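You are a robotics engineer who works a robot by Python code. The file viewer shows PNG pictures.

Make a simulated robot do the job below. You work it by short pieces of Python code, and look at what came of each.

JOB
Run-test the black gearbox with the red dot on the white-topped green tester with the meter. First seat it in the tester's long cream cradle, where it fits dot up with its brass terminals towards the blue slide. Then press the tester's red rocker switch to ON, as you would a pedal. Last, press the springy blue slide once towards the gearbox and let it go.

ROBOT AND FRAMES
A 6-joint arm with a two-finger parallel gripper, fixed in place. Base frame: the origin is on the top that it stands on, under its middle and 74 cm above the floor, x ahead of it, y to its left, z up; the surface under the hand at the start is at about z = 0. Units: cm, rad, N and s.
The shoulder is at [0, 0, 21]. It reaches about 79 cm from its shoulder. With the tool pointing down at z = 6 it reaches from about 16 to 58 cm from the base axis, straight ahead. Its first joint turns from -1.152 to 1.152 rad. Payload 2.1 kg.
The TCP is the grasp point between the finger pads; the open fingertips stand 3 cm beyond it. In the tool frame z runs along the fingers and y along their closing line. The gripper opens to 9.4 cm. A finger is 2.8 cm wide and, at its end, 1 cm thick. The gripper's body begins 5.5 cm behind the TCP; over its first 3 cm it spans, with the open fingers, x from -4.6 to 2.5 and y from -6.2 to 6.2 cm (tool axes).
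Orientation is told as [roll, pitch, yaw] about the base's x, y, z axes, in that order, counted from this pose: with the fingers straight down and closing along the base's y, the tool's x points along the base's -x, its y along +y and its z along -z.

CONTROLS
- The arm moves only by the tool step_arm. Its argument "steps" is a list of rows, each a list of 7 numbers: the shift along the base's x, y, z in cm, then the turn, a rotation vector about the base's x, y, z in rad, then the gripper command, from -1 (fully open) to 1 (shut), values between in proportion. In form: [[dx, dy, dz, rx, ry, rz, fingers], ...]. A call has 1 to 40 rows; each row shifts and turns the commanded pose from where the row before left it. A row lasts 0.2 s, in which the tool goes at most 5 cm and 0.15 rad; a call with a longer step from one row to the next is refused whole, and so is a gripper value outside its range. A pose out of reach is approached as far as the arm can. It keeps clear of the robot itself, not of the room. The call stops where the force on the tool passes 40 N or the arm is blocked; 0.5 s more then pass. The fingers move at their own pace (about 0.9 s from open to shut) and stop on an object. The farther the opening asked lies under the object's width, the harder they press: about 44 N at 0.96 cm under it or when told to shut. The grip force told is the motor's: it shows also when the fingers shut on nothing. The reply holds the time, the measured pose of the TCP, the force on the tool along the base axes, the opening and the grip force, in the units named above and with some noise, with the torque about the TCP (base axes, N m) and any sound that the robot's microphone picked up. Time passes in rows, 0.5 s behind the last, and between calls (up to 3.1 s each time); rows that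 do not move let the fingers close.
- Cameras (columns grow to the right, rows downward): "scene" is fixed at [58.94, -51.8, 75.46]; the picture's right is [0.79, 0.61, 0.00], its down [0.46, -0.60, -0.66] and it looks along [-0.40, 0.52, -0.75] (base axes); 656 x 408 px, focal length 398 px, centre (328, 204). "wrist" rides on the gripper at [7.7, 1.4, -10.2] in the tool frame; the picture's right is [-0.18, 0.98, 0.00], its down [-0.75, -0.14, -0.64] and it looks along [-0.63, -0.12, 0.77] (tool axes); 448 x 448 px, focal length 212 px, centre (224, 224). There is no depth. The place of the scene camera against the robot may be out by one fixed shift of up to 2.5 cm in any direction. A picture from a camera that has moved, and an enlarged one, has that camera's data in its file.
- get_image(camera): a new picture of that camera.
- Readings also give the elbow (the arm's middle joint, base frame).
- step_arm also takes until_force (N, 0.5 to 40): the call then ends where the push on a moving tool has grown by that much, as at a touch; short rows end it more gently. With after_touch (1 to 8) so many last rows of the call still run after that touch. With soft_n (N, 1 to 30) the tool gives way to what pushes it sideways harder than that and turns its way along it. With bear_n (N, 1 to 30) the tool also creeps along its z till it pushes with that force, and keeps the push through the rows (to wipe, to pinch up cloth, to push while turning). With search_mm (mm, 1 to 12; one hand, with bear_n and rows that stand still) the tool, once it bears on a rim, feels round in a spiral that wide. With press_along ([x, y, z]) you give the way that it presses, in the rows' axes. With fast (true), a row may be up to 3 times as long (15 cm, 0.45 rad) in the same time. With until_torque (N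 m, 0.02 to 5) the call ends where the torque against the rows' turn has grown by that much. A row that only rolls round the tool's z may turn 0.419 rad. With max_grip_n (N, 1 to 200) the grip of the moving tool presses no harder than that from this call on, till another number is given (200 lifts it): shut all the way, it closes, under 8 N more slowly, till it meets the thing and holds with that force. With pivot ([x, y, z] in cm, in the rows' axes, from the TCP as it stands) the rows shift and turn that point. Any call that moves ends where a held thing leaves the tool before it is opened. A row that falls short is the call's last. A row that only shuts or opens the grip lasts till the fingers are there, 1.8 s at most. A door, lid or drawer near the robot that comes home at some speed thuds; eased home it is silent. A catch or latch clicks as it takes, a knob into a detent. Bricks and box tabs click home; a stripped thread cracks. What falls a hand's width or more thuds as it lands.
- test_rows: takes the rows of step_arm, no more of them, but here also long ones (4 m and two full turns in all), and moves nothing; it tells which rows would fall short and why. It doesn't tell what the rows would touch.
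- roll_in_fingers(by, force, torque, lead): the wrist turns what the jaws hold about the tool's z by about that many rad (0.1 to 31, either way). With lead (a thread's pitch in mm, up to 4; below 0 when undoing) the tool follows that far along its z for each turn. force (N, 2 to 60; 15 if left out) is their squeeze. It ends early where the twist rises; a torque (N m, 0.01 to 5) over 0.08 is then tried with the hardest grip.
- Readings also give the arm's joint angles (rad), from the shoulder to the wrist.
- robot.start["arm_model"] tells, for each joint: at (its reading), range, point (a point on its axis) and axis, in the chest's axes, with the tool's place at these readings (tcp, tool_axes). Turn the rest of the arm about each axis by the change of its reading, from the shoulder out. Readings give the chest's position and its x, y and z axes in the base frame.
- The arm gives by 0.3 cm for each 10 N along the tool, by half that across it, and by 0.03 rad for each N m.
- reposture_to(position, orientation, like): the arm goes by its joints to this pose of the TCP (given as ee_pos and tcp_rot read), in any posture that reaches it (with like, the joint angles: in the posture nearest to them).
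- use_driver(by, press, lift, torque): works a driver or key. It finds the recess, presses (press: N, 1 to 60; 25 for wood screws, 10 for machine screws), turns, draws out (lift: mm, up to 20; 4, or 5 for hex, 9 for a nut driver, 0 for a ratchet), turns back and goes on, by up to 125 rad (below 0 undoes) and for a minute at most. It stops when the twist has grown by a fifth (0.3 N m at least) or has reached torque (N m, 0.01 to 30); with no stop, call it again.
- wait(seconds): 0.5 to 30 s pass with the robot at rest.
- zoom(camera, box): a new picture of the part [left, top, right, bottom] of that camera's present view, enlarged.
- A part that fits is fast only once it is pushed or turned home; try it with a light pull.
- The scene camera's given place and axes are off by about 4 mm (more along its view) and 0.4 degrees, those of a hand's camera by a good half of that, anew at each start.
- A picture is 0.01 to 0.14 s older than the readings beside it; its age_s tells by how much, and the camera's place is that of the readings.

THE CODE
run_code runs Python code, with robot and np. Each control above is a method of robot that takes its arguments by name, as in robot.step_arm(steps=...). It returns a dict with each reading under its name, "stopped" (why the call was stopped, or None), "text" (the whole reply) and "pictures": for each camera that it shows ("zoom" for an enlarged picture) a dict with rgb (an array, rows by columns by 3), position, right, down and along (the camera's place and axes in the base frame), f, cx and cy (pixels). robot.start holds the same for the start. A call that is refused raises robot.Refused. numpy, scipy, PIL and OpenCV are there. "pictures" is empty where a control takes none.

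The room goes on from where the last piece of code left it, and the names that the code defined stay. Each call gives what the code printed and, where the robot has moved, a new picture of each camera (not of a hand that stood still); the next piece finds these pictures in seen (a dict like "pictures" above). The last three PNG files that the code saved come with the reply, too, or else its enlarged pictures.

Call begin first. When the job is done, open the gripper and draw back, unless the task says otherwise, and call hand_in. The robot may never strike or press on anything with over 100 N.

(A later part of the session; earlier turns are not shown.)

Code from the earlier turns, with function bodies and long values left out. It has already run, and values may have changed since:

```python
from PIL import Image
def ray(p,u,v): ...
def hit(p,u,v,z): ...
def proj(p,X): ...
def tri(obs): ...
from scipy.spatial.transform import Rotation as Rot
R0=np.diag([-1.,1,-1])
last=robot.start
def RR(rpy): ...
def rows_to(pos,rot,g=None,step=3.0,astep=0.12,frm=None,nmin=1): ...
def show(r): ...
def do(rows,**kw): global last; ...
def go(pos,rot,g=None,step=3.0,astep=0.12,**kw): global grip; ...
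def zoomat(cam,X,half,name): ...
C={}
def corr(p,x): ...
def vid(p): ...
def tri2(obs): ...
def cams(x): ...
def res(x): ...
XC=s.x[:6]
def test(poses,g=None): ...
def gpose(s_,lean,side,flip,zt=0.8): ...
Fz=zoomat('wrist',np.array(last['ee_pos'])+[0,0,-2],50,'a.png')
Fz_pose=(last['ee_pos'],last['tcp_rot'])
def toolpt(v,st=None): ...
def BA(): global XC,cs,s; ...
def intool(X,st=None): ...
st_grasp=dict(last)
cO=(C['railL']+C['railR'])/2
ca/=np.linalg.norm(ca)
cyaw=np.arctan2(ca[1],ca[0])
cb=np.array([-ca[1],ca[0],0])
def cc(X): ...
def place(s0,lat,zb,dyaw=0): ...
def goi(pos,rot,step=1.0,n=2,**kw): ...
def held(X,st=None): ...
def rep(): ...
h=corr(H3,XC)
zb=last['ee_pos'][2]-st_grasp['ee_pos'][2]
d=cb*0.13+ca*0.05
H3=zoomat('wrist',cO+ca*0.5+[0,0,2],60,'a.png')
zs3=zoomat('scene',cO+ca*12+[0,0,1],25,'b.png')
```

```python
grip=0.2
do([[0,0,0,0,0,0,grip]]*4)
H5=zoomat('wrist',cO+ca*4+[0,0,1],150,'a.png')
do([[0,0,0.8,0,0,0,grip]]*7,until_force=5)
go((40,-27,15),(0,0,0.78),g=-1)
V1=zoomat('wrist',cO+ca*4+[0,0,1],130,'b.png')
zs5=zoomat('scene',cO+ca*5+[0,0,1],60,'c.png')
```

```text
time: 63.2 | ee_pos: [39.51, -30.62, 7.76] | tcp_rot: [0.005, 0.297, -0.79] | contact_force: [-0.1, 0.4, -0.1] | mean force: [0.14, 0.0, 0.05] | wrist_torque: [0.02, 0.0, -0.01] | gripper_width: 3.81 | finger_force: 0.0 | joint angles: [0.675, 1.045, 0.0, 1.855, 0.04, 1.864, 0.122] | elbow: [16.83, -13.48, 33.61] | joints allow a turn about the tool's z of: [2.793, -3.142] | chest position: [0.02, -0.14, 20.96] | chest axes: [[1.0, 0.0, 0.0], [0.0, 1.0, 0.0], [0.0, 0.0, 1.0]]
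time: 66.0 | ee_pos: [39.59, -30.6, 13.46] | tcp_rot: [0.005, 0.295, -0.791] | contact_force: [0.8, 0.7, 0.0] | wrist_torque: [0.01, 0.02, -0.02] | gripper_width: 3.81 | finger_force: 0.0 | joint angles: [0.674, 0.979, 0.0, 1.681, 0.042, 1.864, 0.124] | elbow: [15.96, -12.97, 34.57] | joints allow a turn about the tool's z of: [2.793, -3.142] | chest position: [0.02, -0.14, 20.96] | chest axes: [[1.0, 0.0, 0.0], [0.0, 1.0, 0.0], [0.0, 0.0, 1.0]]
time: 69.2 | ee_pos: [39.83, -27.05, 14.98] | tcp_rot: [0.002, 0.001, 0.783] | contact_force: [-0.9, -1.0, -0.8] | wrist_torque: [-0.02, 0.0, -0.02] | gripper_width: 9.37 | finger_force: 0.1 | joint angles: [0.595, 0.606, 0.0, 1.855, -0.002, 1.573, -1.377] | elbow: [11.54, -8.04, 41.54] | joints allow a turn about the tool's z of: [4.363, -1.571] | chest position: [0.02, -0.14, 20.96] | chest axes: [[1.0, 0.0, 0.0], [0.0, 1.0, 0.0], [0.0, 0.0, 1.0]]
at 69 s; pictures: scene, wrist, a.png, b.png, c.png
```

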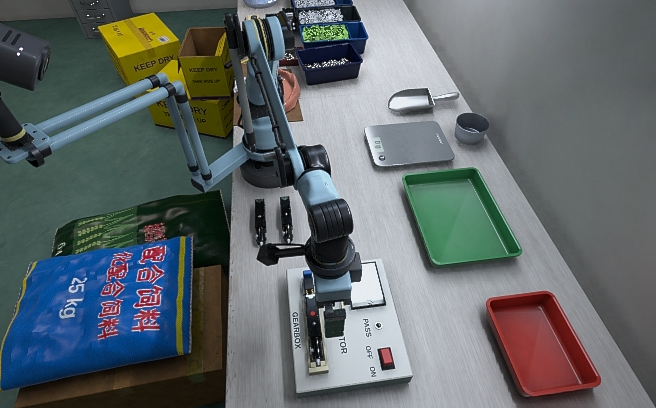

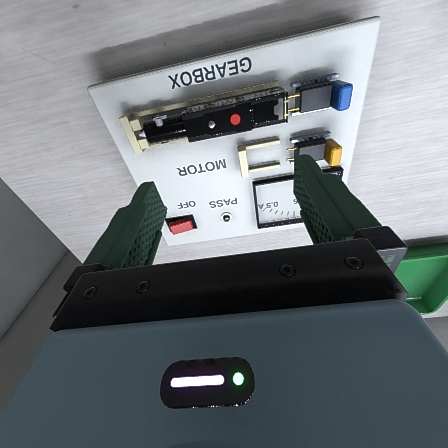

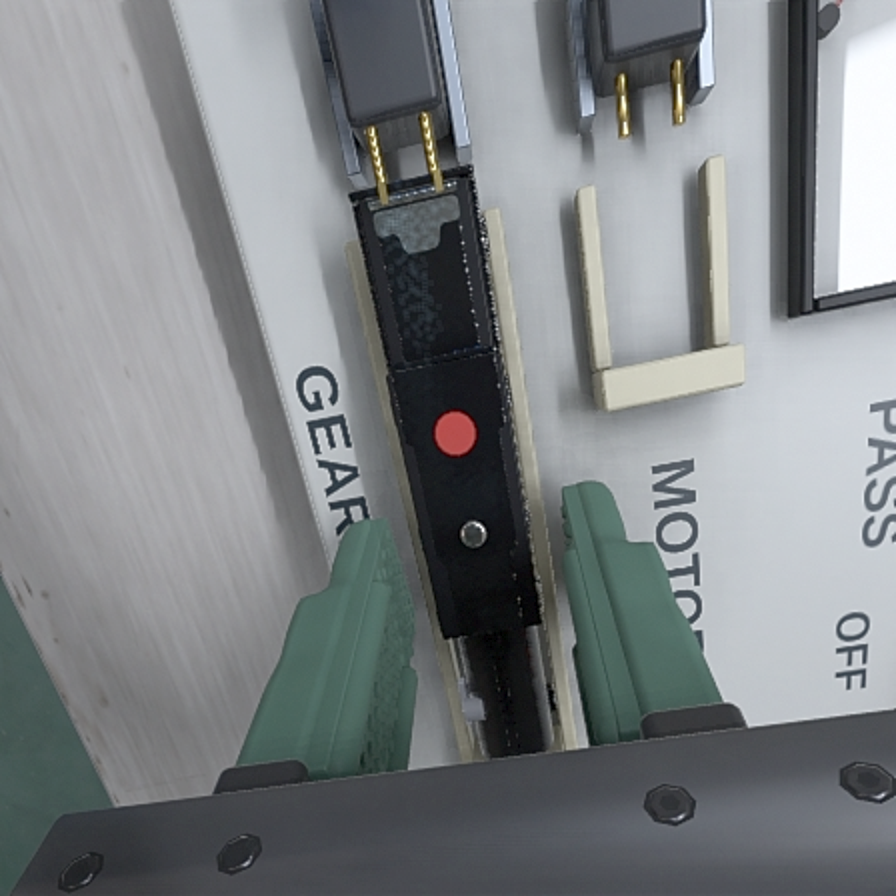

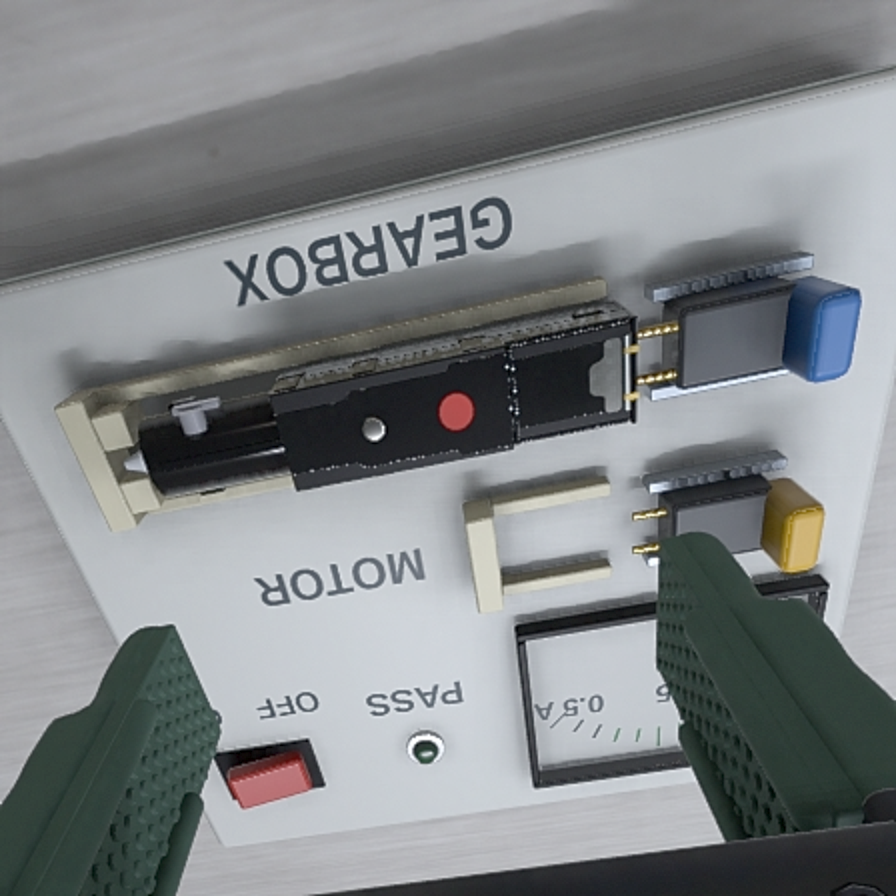

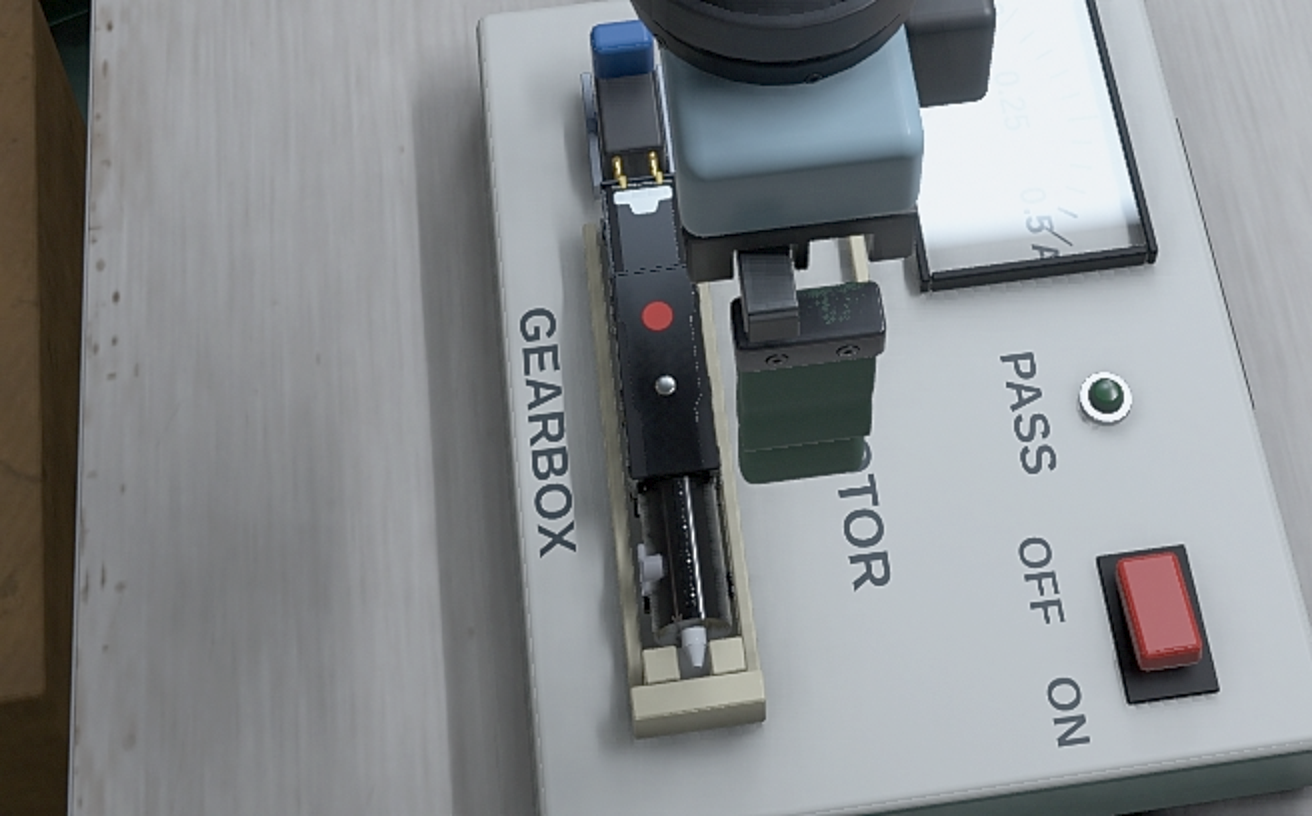

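```python
stF={'ee_pos':Fz_pose[0],'tcp_rot':Fz_pose[1]}
for uv in [(440,225),(400,232),(480,216),(315,275),(585,245)]:
    print(uv,intool(hit(corr(Fz,XC),*uv,0.0),stF),intool(hit(corr(Fz,XC),*uv,0.2),stF))
def cw(s_,l,z):
    p=cO+ca*s_+cb*l;p[2]=z;return p
rk=Rot.from_rotvec(cb*-0.25)*RR((0,0,cyaw))
EDGE=np.array([1.1,0,3.0])
def edgepose(s_,l,z,r=rk,e=EDGE): return cw(s_,l,z)-r.as_matrix()@R0@e
print(rk.apply([0,0,-1]),edgepose(13.45,11.8,4.5))
print(test([((46,-24,16),rk),(edgepose(13.45,11.8,8),rk),(edgepose(13.45,11.8,4.3),rk)],g=1))
go((46,-24,16),rk,g=1.0)
goi(edgepose(13.45,11.8,6.6),rk,step=1.5,until_force=5)
print(cc(toolpt(EDGE)))
K1=zoomat('wrist',cw(12.7,11.8,5),45,'a.png')
ks1=zoomat('scene',cw(12.7,11.8,5),30,'b.png')
```

```text
(440, 225) [1.13 0.07 3.03] [1.22 0.08 2.83]
(400, 232) [ 1.13 -0.24  3.03] [ 1.22 -0.22  2.83]
(480, 216) [1.15 0.37 3.03] [1.24 0.39 2.83]
(315, 275) [ 0.9  -0.96  3.03] [ 1.   -0.92  2.83]
(585, 245) [0.77 1.12 3.03] [0.87 1.12 2.83]
[ 0.17 -0.18 -0.97] [ 52.27 -26.75   7.68]
every row is in reach
time: 72.4 | ee_pos: [46.06, -23.83, 15.89] | tcp_rot: [0.005, -0.248, -0.795] | contact_force: [-0.7, -1.4, 0.8] | wrist_torque: [0.02, 0.01, 0.0] | gripper_width: 1.99 | finger_force: 0.0 | joint angles: [0.449, 0.562, 0.0, 1.866, -0.082, 1.333, 0.356] | elbow: [11.85, -5.68, 42.08] | joints allow a turn about the tool's z of: [2.618, -3.316] | chest position: [0.02, -0.14, 20.96] | chest axes: [[1.0, 0.0, 0.0], [0.0, 1.0, 0.0], [0.0, 0.0, 1.0]]
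time: 76.8 | ee_pos: [52.23, -26.77, 9.72] | tcp_rot: [0.002, -0.248, -0.795] | contact_force: [0.4, 0.2, -0.8] | wrist_torque: [0.03, -0.02, 0.03] | gripper_width: 0.0 | finger_force: 34.0 | joint angles: [0.449, 0.937, 0.0, 1.854, -0.082, 1.337, 0.354] | elbow: [18.31, -8.75, 35.86] | joints allow a turn about the tool's z of: [2.618, -3.316] | chest position: [0.02, -0.14, 20.96] | chest axes: [[1.0, 0.0, 0.0], [0.0, 1.0, 0.0], [0.0, 0.0, 1.0]]
time: 77.5 | ee_pos: [52.23, -26.76, 9.86] | tcp_rot: [-0.003, -0.256, -0.779] | contact_force: [0.1, -0.3, -0.2] | wrist_torque: [0.03, 0.0, -0.02] | gripper_width: 0.0 | finger_force: 34.1 | joint angles: [0.445, 0.93, 0.0, 1.857, -0.087, 1.33, 0.346] | elbow: [17.98, -8.38, 35.93] | joints allow a turn about the tool's z of: [2.618, -3.316] | chest position: [0.02, -0.14, 20.96] | chest axes: [[1.0, 0.0, 0.0], [0.0, 1.0, 0.0], [0.0, 0.0, 1.0]]
time: 78.0 | ee_pos: [52.24, -26.85, 9.86] | tcp_rot: [0.0, -0.247, -0.789] | contact_force: [0.3, 0.1, 0.5] | wrist_torque: [0.03, -0.02, -0.01] | gripper_width: 0.0 | finger_force: 34.4 | joint angles: [0.447, 0.941, 0.0, 1.852, -0.084, 1.337, 0.353] | elbow: [18.33, -8.68, 36.11] | joints allow a turn about the tool's z of: [2.618, -3.316] | chest position: [0.02, -0.14, 20.96] | chest axes: [[1.0, 0.0, 0.0], [0.0, 1.0, 0.0], [0.0, 0.0, 1.0]]
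[13.49 11.71  6.68]
at 78 s; pictures: scene, wrist, a.png, b.png
```

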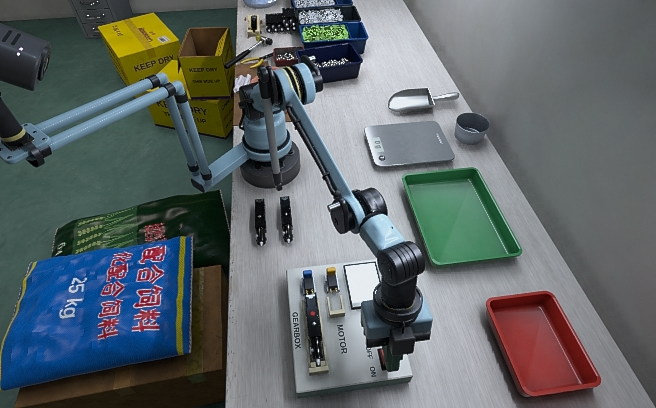

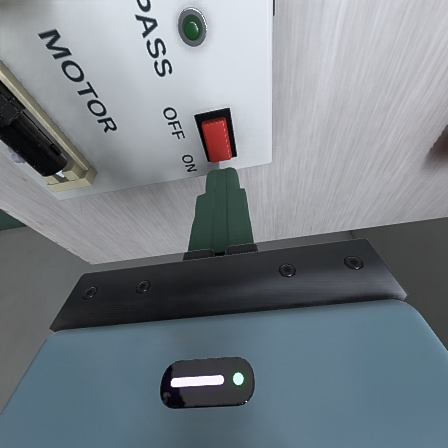

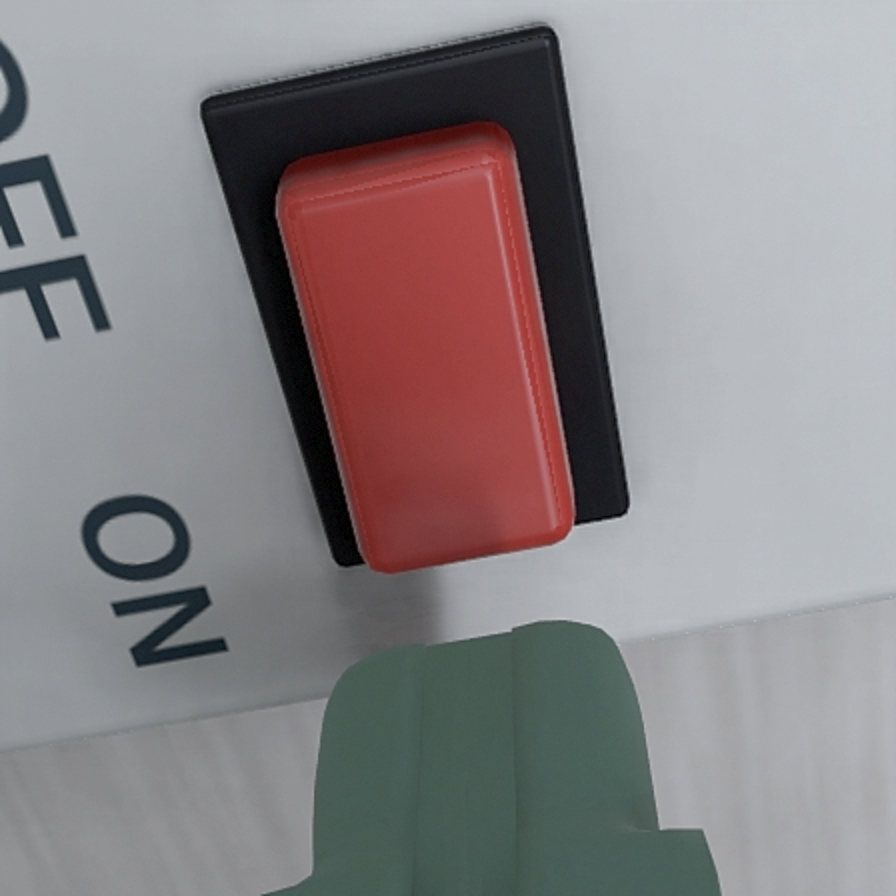

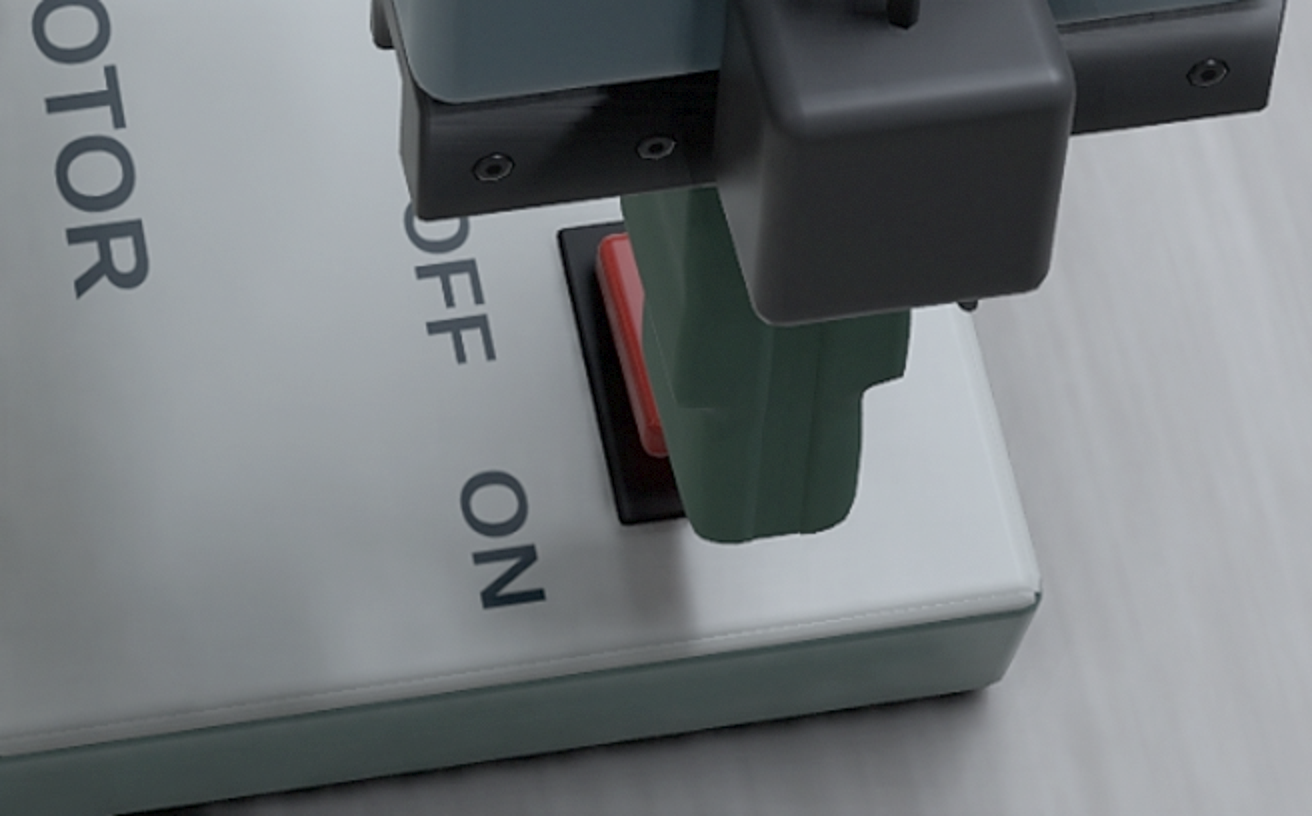

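```python
k=corr(K1,XC)
for n,uv in {'r1':(298,208),'r2':(497,166),'r3':(562,532),'r4':(380,564),'f1':(202,107),'f2':(555,35),'f3':(630,513),'f4':(337,566)}.items(): print(n,cc(hit(k,*uv,C[n][2])),cc(C[n]))
print('edge',cc(hit(k,468,638,toolpt(EDGE)[2])))
d=edgepose(13.3,11.8,5.7)-np.array(last['ee_pos'])
do([[*(d/4),0,0,0,1]]*4,until_force=3);print(cc(toolpt(EDGE)))
K2=zoomat('wrist',cw(12.7,11.8,5),45,'a.png')
```

```text
r1 [11.34 11.03  4.44] [11.29 11.15  4.44]
r2 [11.35 12.37  4.4 ] [11.33 12.47  4.4 ]
r3 [13.7  12.39  5.16] [13.73 12.45  5.16]
r4 [13.61 11.06  5.27] [13.71 11.15  5.27]
f1 [10.78 10.53  4.01] [10.81 10.63  4.01]
f2 [10.8  12.87  4.  ] [10.84 12.95  4.  ]
f3 [14.56 12.87  3.93] [14.57 12.98  3.93]
f4 [14.42 10.54  4.12] [14.52 10.63  4.12]
edge [13.26 11.72  6.68]
time: 79.4 | ee_pos: [52.41, -26.67, 8.86] | tcp_rot: [0.0, -0.247, -0.788] | contact_force: [-0.2, 0.0, 0.5] | wrist_torque: [0.03, -0.01, -0.03] | gripper_width: 0.0 | finger_force: 34.1 | joint angles: [0.443, 0.951, 0.0, 1.883, -0.086, 1.337, 0.356] | elbow: [18.6, -8.66, 35.38] | joints allow a turn about the tool's z of: [2.618, -3.316] | chest position: [0.02, -0.14, 20.96] | chest axes: [[1.0, 0.0, 0.0], [0.0, 1.0, 0.0], [0.0, 0.0, 1.0]]
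[13.48 11.95  5.68]
at 79 s; pictures: scene, wrist, a.png
```

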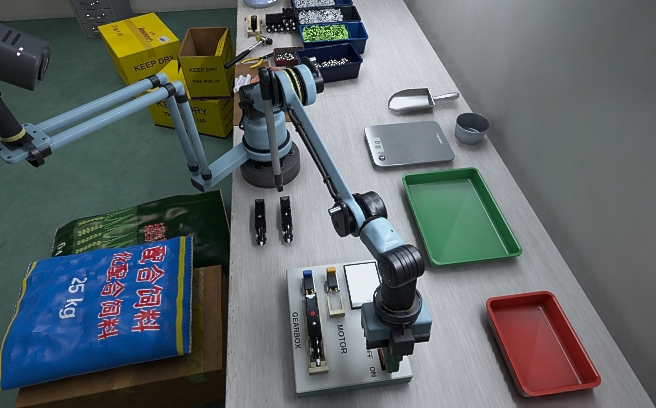

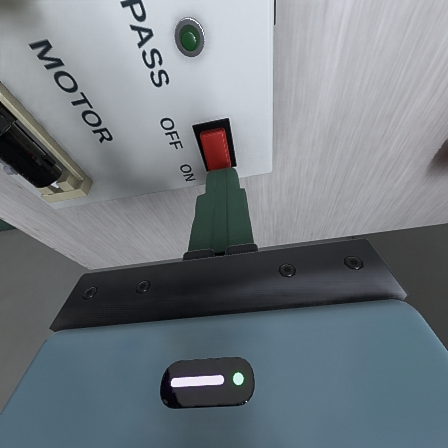

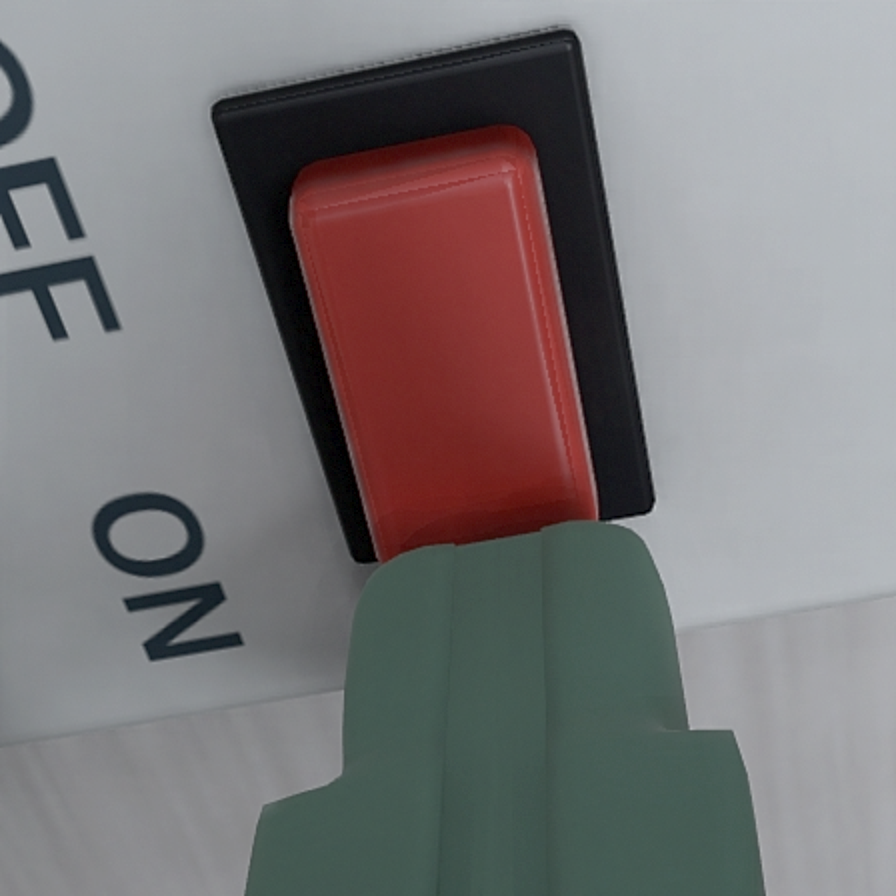

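```python
d=-cb*0.15
do([[*d,0,0,0,1]]+[[0,0,-0.1,0,0,0,1]]*13,until_force=10);print(cc(toolpt(EDGE)))
K3=zoomat('wrist',cw(12.7,11.8,5),45,'a.png')
ks3=zoomat('scene',cw(12.7,11.8,5),30,'b.png')
```

```text
time: 82.3 | ee_pos: [52.23, -26.8, 8.22] | tcp_rot: [0.0, -0.247, -0.788] | contact_force: [-0.7, 0.0, -0.7] | wrist_torque: [0.02, -0.01, 0.0] | gripper_width: 0.0 | finger_force: 34.5 | joint angles: [0.447, 0.962, 0.0, 1.901, -0.084, 1.337, 0.353] | elbow: [18.36, -9.2, 35.1] | joints allow a turn about the tool's z of: [2.618, -3.316] | chest position: [0.02, -0.14, 20.96] | chest axes: [[1.0, 0.0, 0.0], [0.0, 1.0, 0.0], [0.0, 0.0, 1.0]] | heard: click | stopped in row 12: the force on the tool changed by as much as was asked; the commanded pose now lies on the row's line, as far along as the tool got
[13.45 11.73  5.04]
at 82 s; pictures: scene, wrist, a.png, b.png
```

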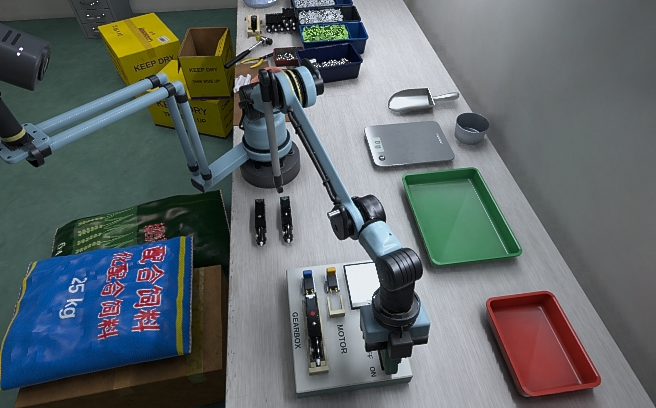

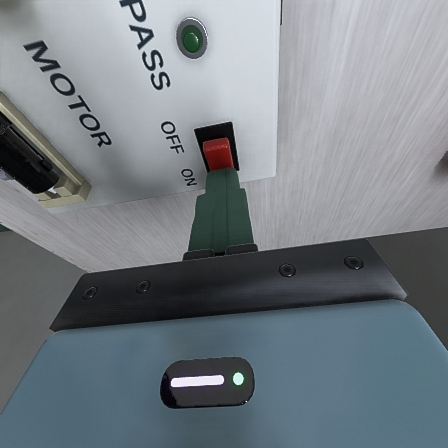

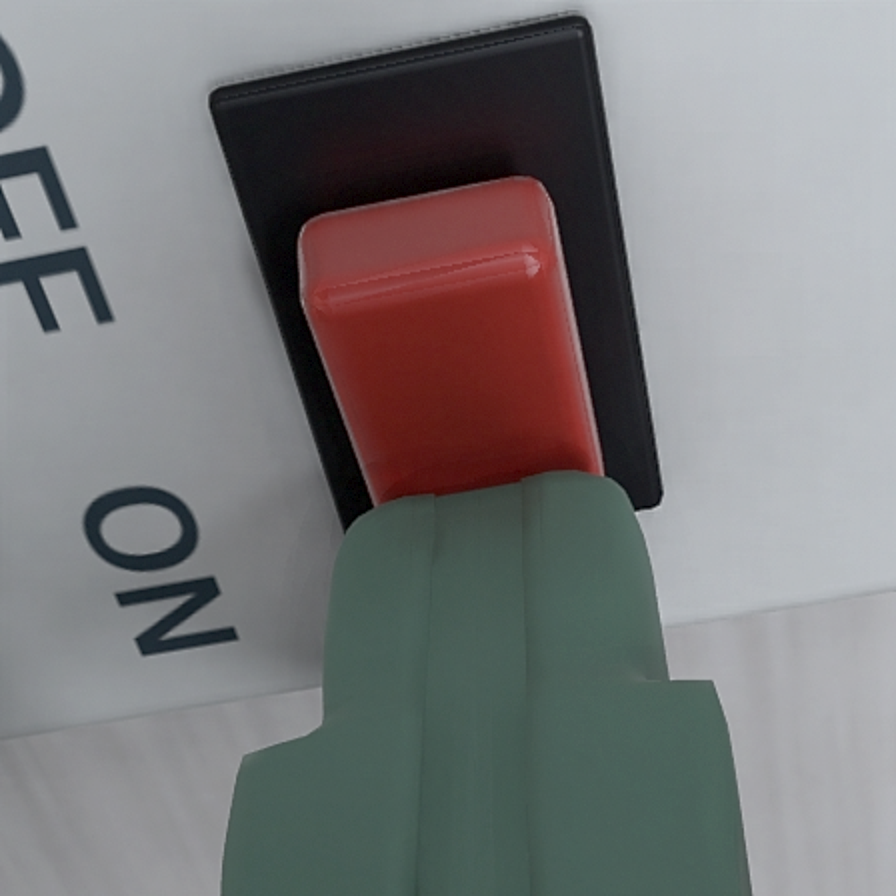

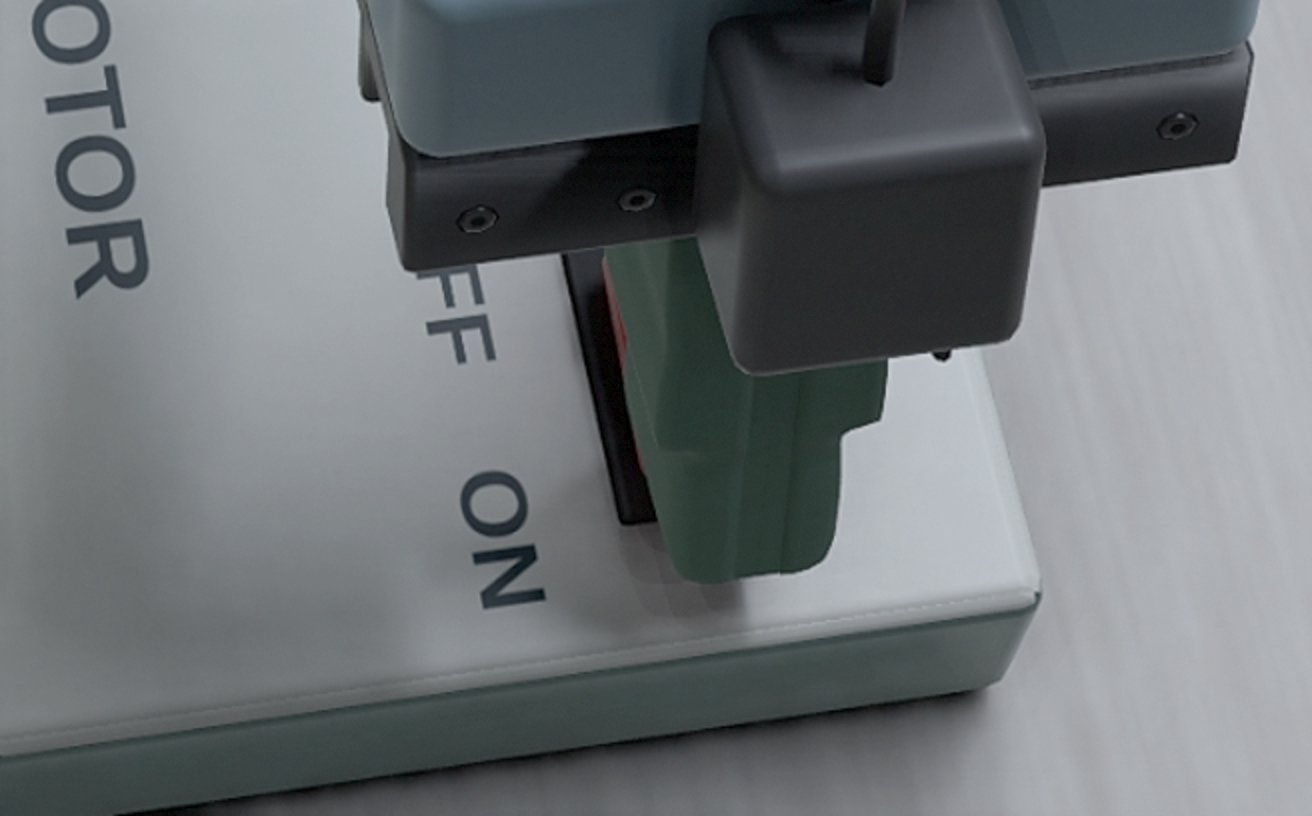

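```python
do([[0,0,1.0,0,0,0,1]]*3)
go(cw(11,11,15),rk,step=2)
K4=zoomat('wrist',cw(12.7,11.8,5),45,'c.png')
rv=RR((0,0,cyaw))
go(cw(-5,1,16),rv,step=2.5)
goi(cw(-7.4,0,11.2),rv,step=1.2,until_force=4)
B1=zoomat('wrist',cw(-4,3,5),110,'a.png')
bs1=zoomat('scene',cw(0,4,5),60,'b.png')
b=corr(B1,XC);print(proj(b,C['blue']))
```

```text
time: 83.3 | ee_pos: [52.23, -26.77, 11.14] | tcp_rot: [0.0, -0.247, -0.788] | contact_force: [-0.8, 0.1, 0.8] | wrist_torque: [0.01, 0.01, -0.03] | gripper_width: 0.0 | finger_force: 34.4 | joint angles: [0.447, 0.918, 0.0, 1.813, -0.084, 1.337, 0.353] | elbow: [17.95, -8.34, 36.15] | joints allow a turn about the tool's z of: [2.618, -3.316] | chest position: [0.02, -0.14, 20.96] | chest axes: [[1.0, 0.0, 0.0], [0.0, 1.0, 0.0], [0.0, 0.0, 1.0]]
time: 84.3 | ee_pos: [49.75, -25.4, 15.18] | tcp_rot: [-0.001, -0.25, -0.788] | contact_force: [0.1, 0.6, -0.1] | wrist_torque: [-0.02, 0.02, 0.0] | gripper_width: 0.0 | finger_force: 34.5 | joint angles: [0.442, 0.74, 0.0, 1.784, -0.086, 1.337, 0.358] | elbow: [15.42, -7.17, 39.42] | joints allow a turn about the tool's z of: [2.618, -3.316] | chest position: [0.02, -0.14, 20.96] | chest axes: [[1.0, 0.0, 0.0], [0.0, 1.0, 0.0], [0.0, 0.0, 1.0]]
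time: 86.3 | ee_pos: [31.32, -21.02, 15.81] | tcp_rot: [0.005, -0.004, -0.786] | contact_force: [0.1, -0.4, 0.1] | wrist_torque: [0.0, -0.03, 0.0] | gripper_width: 0.0 | finger_force: 34.3 | joint angles: [0.593, 0.19, 0.0, 1.988, 0.003, 1.566, 0.194] | elbow: [3.85, -2.89, 45.59] | joints allow a turn about the tool's z of: [2.793, -3.142] | chest position: [0.02, -0.14, 20.96] | chest axes: [[1.0, 0.0, 0.0], [0.0, 1.0, 0.0], [0.0, 0.0, 1.0]]
time: 88.8 | ee_pos: [28.85, -20.26, 11.26] | tcp_rot: [-0.004, -0.004, -0.787] | contact_force: [0.2, 0.2, -0.5] | wrist_torque: [-0.04, -0.01, 0.01] | gripper_width: 0.0 | finger_force: 33.9 | joint angles: [0.606, 0.197, 0.0, 2.192, -0.005, 1.569, 0.182] | elbow: [3.81, -2.8, 45.51] | joints allow a turn about the tool's z of: [2.793, -3.142] | chest position: [0.02, -0.14, 20.96] | chest axes: [[1.0, 0.0, 0.0], [0.0, 1.0, 0.0], [0.0, 0.0, 1.0]]
time: 89.4 | ee_pos: [29.13, -19.89, 11.2] | tcp_rot: [-0.002, 0.007, -0.788] | contact_force: [0.2, -0.3, 0.2] | wrist_torque: [-0.02, 0.01, 0.02] | gripper_width: 0.0 | finger_force: 33.9 | joint angles: [0.6, 0.204, 0.0, 2.196, -0.002, 1.578, 0.187] | elbow: [4.23, -2.78, 45.39] | joints allow a turn about the tool's z of: [2.793, -3.142] | chest position: [0.02, -0.14, 20.96] | chest axes: [[1.0, 0.0, 0.0], [0.0, 1.0, 0.0], [0.0, 0.0, 1.0]]
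time: 90.1 | ee_pos: [28.89, -20.12, 11.19] | tcp_rot: [-0.002, 0.007, -0.788] | contact_force: [0.0, -0.2, 0.2] | wrist_torque: [-0.01, -0.03, -0.01] | gripper_width: 0.0 | finger_force: 34.2 | joint angles: [0.607, 0.206, 0.0, 2.196, -0.002, 1.578, 0.18] | elbow: [4.23, -2.78, 45.39] | joints allow a turn about the tool's z of: [2.793, -3.142] | chest position: [0.02, -0.14, 20.96] | chest axes: [[1.0, 0.0, 0.0], [0.0, 1.0, 0.0], [0.0, 0.0, 1.0]]
[318.87 489.78]
at 90 s; pictures: scene, wrist, c.png, a.png, b.png
```

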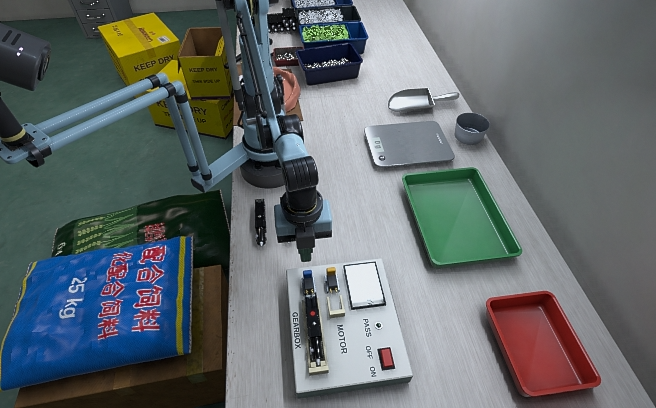

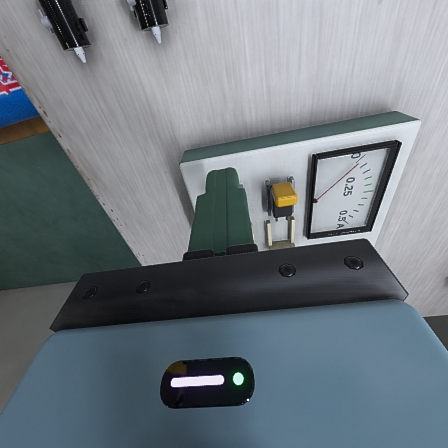

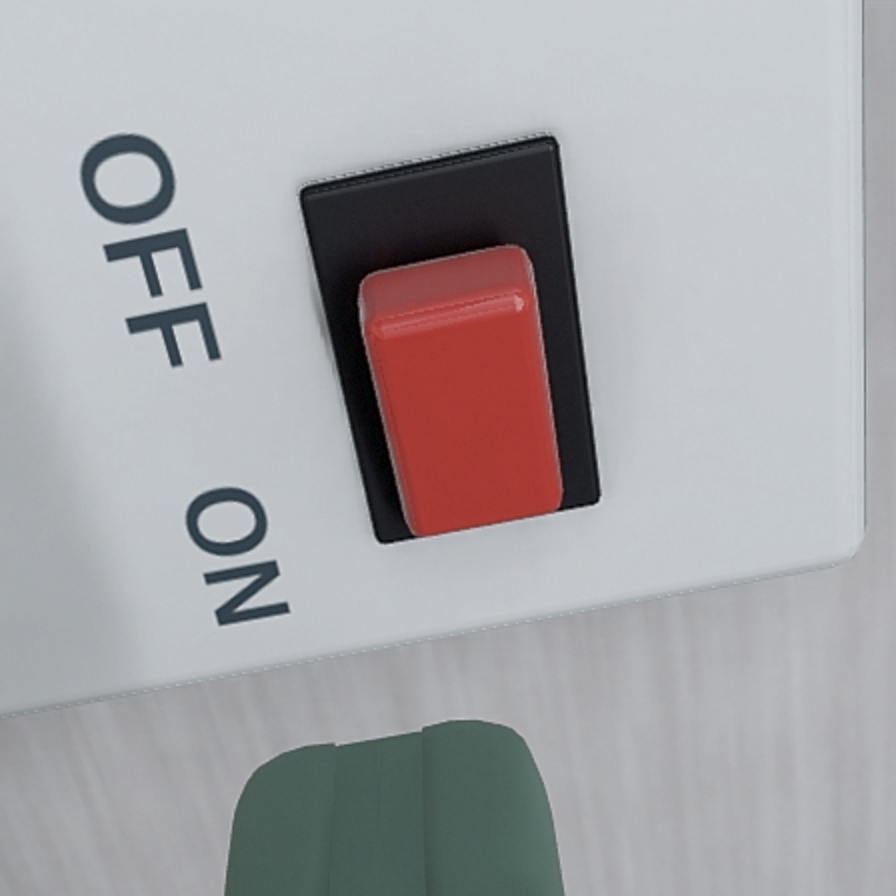

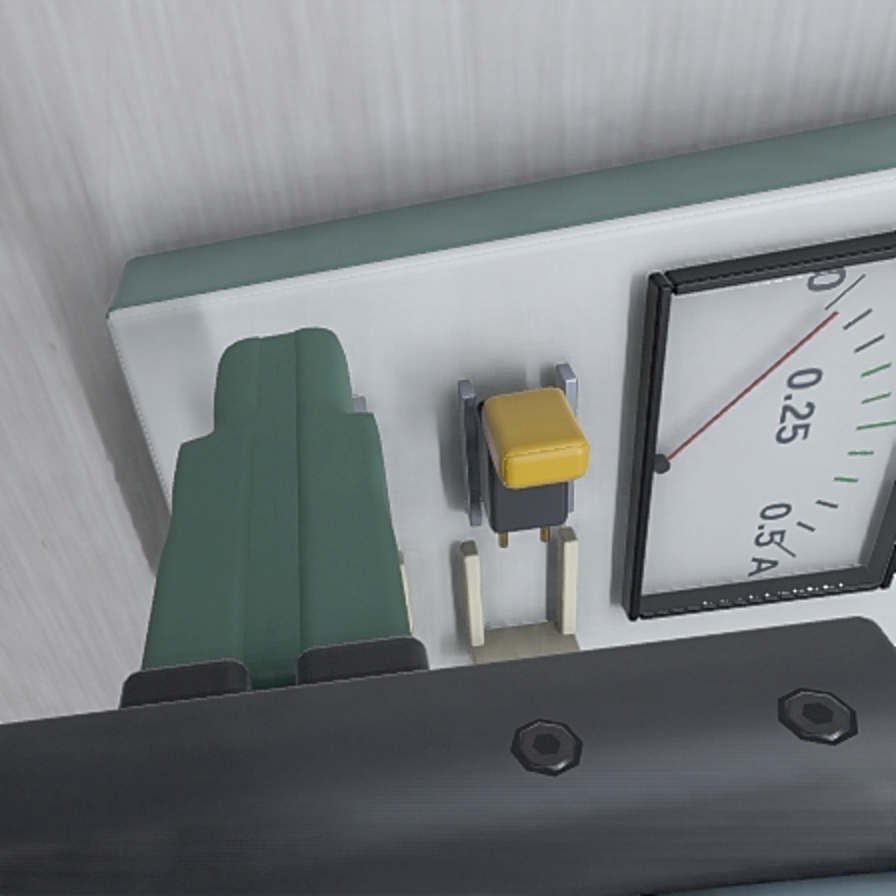

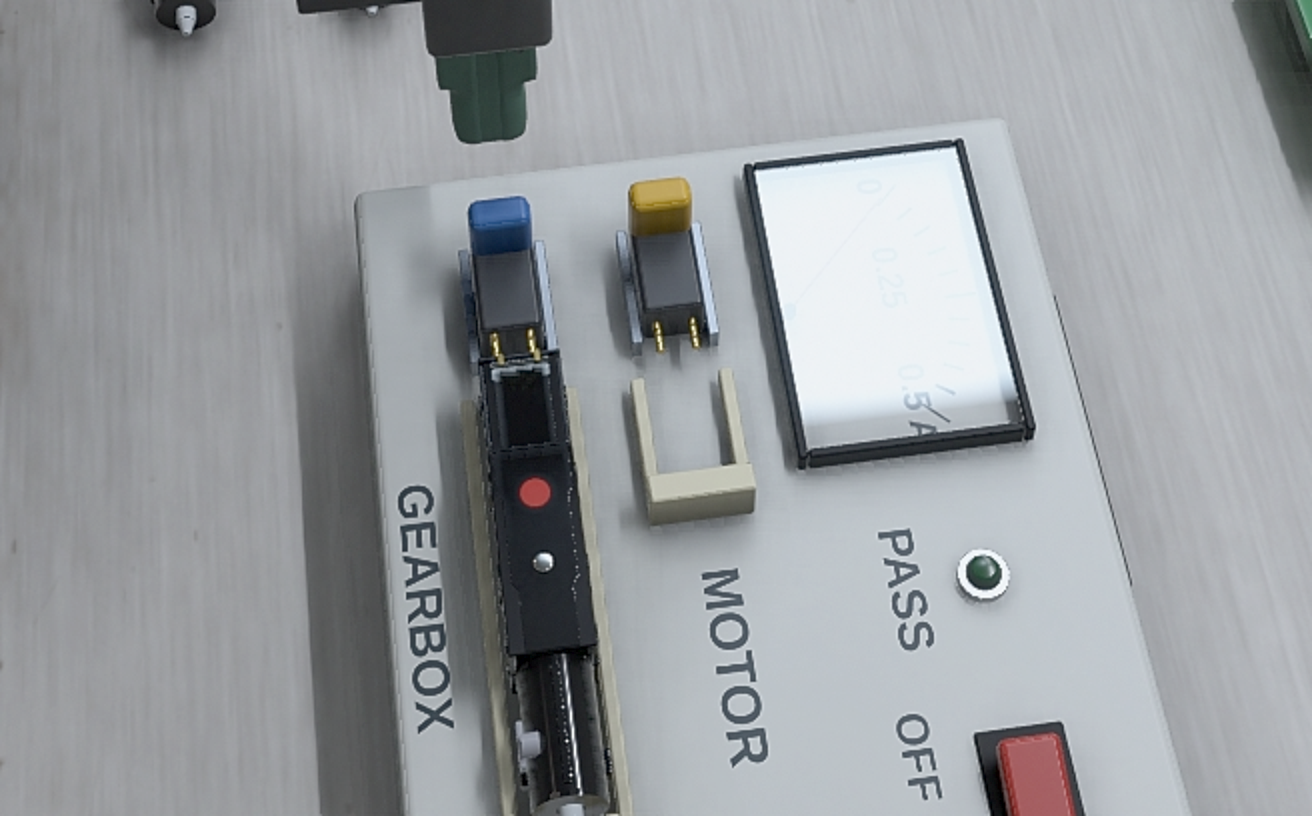

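```python
do([[0,0,-0.47,0,0,0,1]]*6,until_force=4);print(cc(last['ee_pos']))
e=cc(last['ee_pos']);d=ca*(-6.75-e[0])+cb*(0-e[1])
do([[*(d/4),0,0,0,1]]*4+[[0,0,0,0,0,0,1]]*3,until_force=2.5);print(cc(last['ee_pos']))
SB=[290,255,350,305]
def snap():
    a=robot.zoom(camera='scene',box=[288,258,336,306])['pictures']['zoom']
    w=robot.zoom(camera='wrist',box=[300,110,448,258])['pictures']['zoom']
    l=robot.zoom(camera='scene',box=[290,255,410,385])['pictures']['zoom']
    return a,w,l
def sheet(sn,name):
    ims=[Image.fromarray(x['rgb']) for x in sn];ims=[i.resize((int(i.width*448/i.height),448)) for i in ims]
    o=Image.new('RGB',(sum(i.width for i in ims),448));x=0
    for i in ims:o.paste(i,(x,0));x+=i.width
    o.save(name)
sn0=snap();sheet(sn0,'a.png')
```

```text
time: 91.7 | ee_pos: [28.96, -20.08, 8.51] | tcp_rot: [-0.004, 0.006, -0.788] | contact_force: [0.3, -0.3, -0.2] | wrist_torque: [0.02, -0.04, -0.02] | gripper_width: 0.0 | finger_force: 34.0 | joint angles: [0.606, 0.283, 0.0, 2.316, -0.002, 1.578, 0.182] | elbow: [5.78, -3.93, 45.29] | joints allow a turn about the tool's z of: [2.793, -3.142] | chest position: [0.02, -0.14, 20.96] | chest axes: [[1.0, 0.0, 0.0], [0.0, 1.0, 0.0], [0.0, 0.0, 1.0]]
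[-7.4  -0.02  8.51]
time: 93.3 | ee_pos: [29.32, -20.48, 8.37] | tcp_rot: [0.002, -0.004, -0.787] | contact_force: [0.3, -0.5, -0.3] | mean force: [-0.04, 0.03, 0.21] | wrist_torque: [0.03, -0.04, 0.02] | gripper_width: 0.0 | finger_force: 34.3 | joint angles: [0.611, 0.297, 0.0, 2.316, 0.003, 1.567, 0.176] | elbow: [6.16, -4.25, 45.06] | joints allow a turn about the tool's z of: [2.793, -3.142] | chest position: [0.02, -0.14, 20.96] | chest axes: [[1.0, 0.0, 0.0], [0.0, 1.0, 0.0], [0.0, 0.0, 1.0]]
[-6.86 -0.05  8.37]
at 93 s; pictures: scene, wrist, a.png
```

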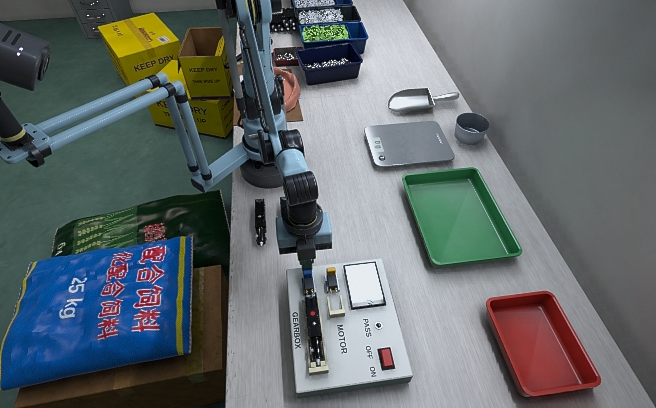

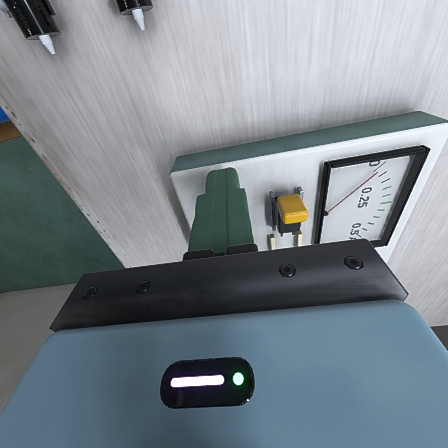

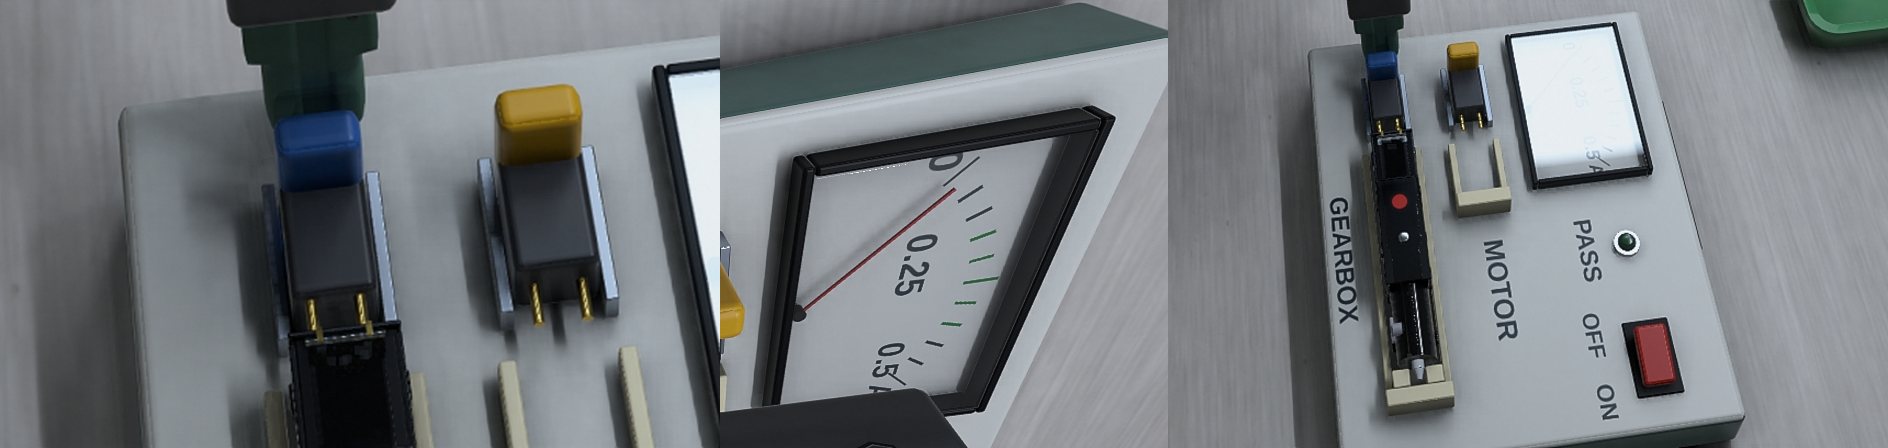

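```python
def needle(w):
    a=w['rgb'].astype(int);m=(a[...,0]-a[...,1]>30)&(a[...,0]-a[...,2]>25)&(abs(a[...,1]-a[...,2])<20)
    m[:,:70]=False
    y,x=np.nonzero(m)
    if len(x)<20: return np.nan
    u=np.linalg.svd(np.c_[x-x.mean(),y-y.mean()],full_matrices=False)[2][0];u*=np.sign(u[0])
    return np.degrees(np.arctan2(u[1],u[0]))
n0=needle(sn0[1]);print(n0)
def push(dd):
    global last
    d=ca*dd
    last=robot.step_arm(steps=[[float(d[0]),float(d[1]),0,0,0,0,1]]+[[0,0,0,0,0,0,1]]*3)
    F=np.array(last.get('mean force',last['contact_force']))
    w=robot.zoom(camera='wrist',box=[300,110,448,258])['pictures']['zoom'];n=needle(w)
    hd=[l for l in last['text'].split('\n') if 'heard' in l]
    print(round(last['time'],1),cc(last['ee_pos']),'F',round(-F@ca,2),F,'needle',round(n,1),hd,last['stopped'])
    return -F@ca,n
for i in range(16):
    f,n=push(0.25 if i<2 else 0.12)
    if f>6 or abs(n-n0)>6 or last['stopped']: break
sn1=snap();sheet(sn1,'a.png')
```

```text
-38.72040182663913
94.2 [-6.55  0.02  8.43] F 0.15 [ 0.11  0.32 -0.13] needle -39.0 [] None
95.1 [-6.34 -0.01  8.45] F 0.18 [-0.34 -0.08 -0.08] needle -39.2 [] None
96.0 [-6.26  0.08  8.47] F 0.8 [-0.59  0.54  0.47] needle -39.3 [] None
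96.9 [-6.23  0.    8.38] F 1.25 [-0.54  1.22  0.16] needle -39.4 [] None
97.8 [-6.    0.04  8.24] F 2.08 [-1.23  1.71 -0.51] needle -39.5 [] None
98.7 [-5.95  0.05  8.23] F 2.0 [-1.22  1.61 -0.05] needle -39.6 [] None
99.6 [-5.8  -0.03  8.4 ] F 4.46 [-2.59  3.71  0.14] needle 26.3 ['heard: click'] None
at 100 s; pictures: scene, wrist, a.png
```

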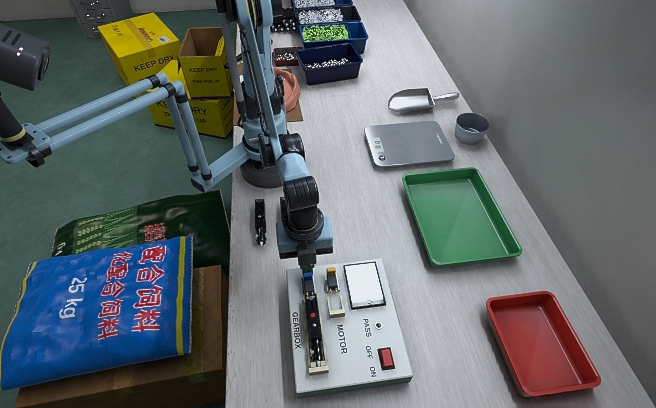

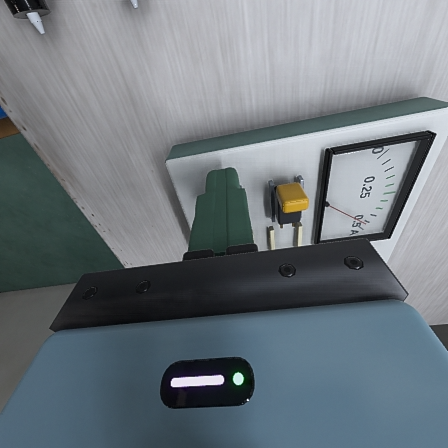

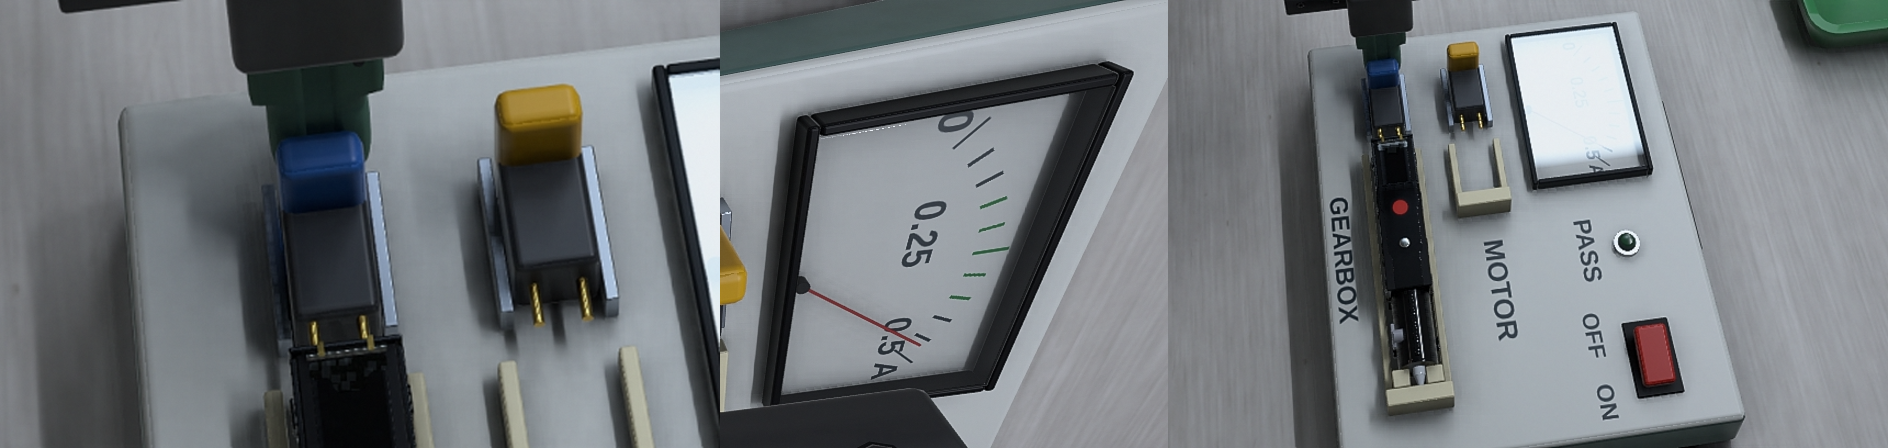

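```python
r=robot.wait(seconds=1.5);print(r['text'].replace('\n',' | '))
sn2=snap();sheet(sn2,'a.png');print(needle(sn2[1]))
```

```text
time: 101.4 | ee_pos: [30.08, -21.21, 8.4] | tcp_rot: [0.006, 0.0, -0.787] | contact_force: [-3.2, 4.0, -0.2] | mean force: [-2.52, 3.89, 0.16] | wrist_torque: [0.09, 0.09, 0.01] | gripper_width: 0.0 | finger_force: 34.2 | joint angles: [0.616, 0.33, 0.0, 2.3, 0.005, 1.571, 0.171] | elbow: [6.43, -4.73, 44.4] | chest position: [0.02, -0.14, 20.96] | chest axes: [[1.0, 0.0, 0.0], [0.0, 1.0, 0.0], [0.0, 0.0, 1.0]]
26.803080689500383
at 101 s; pictures: scene, wrist, a.png
```

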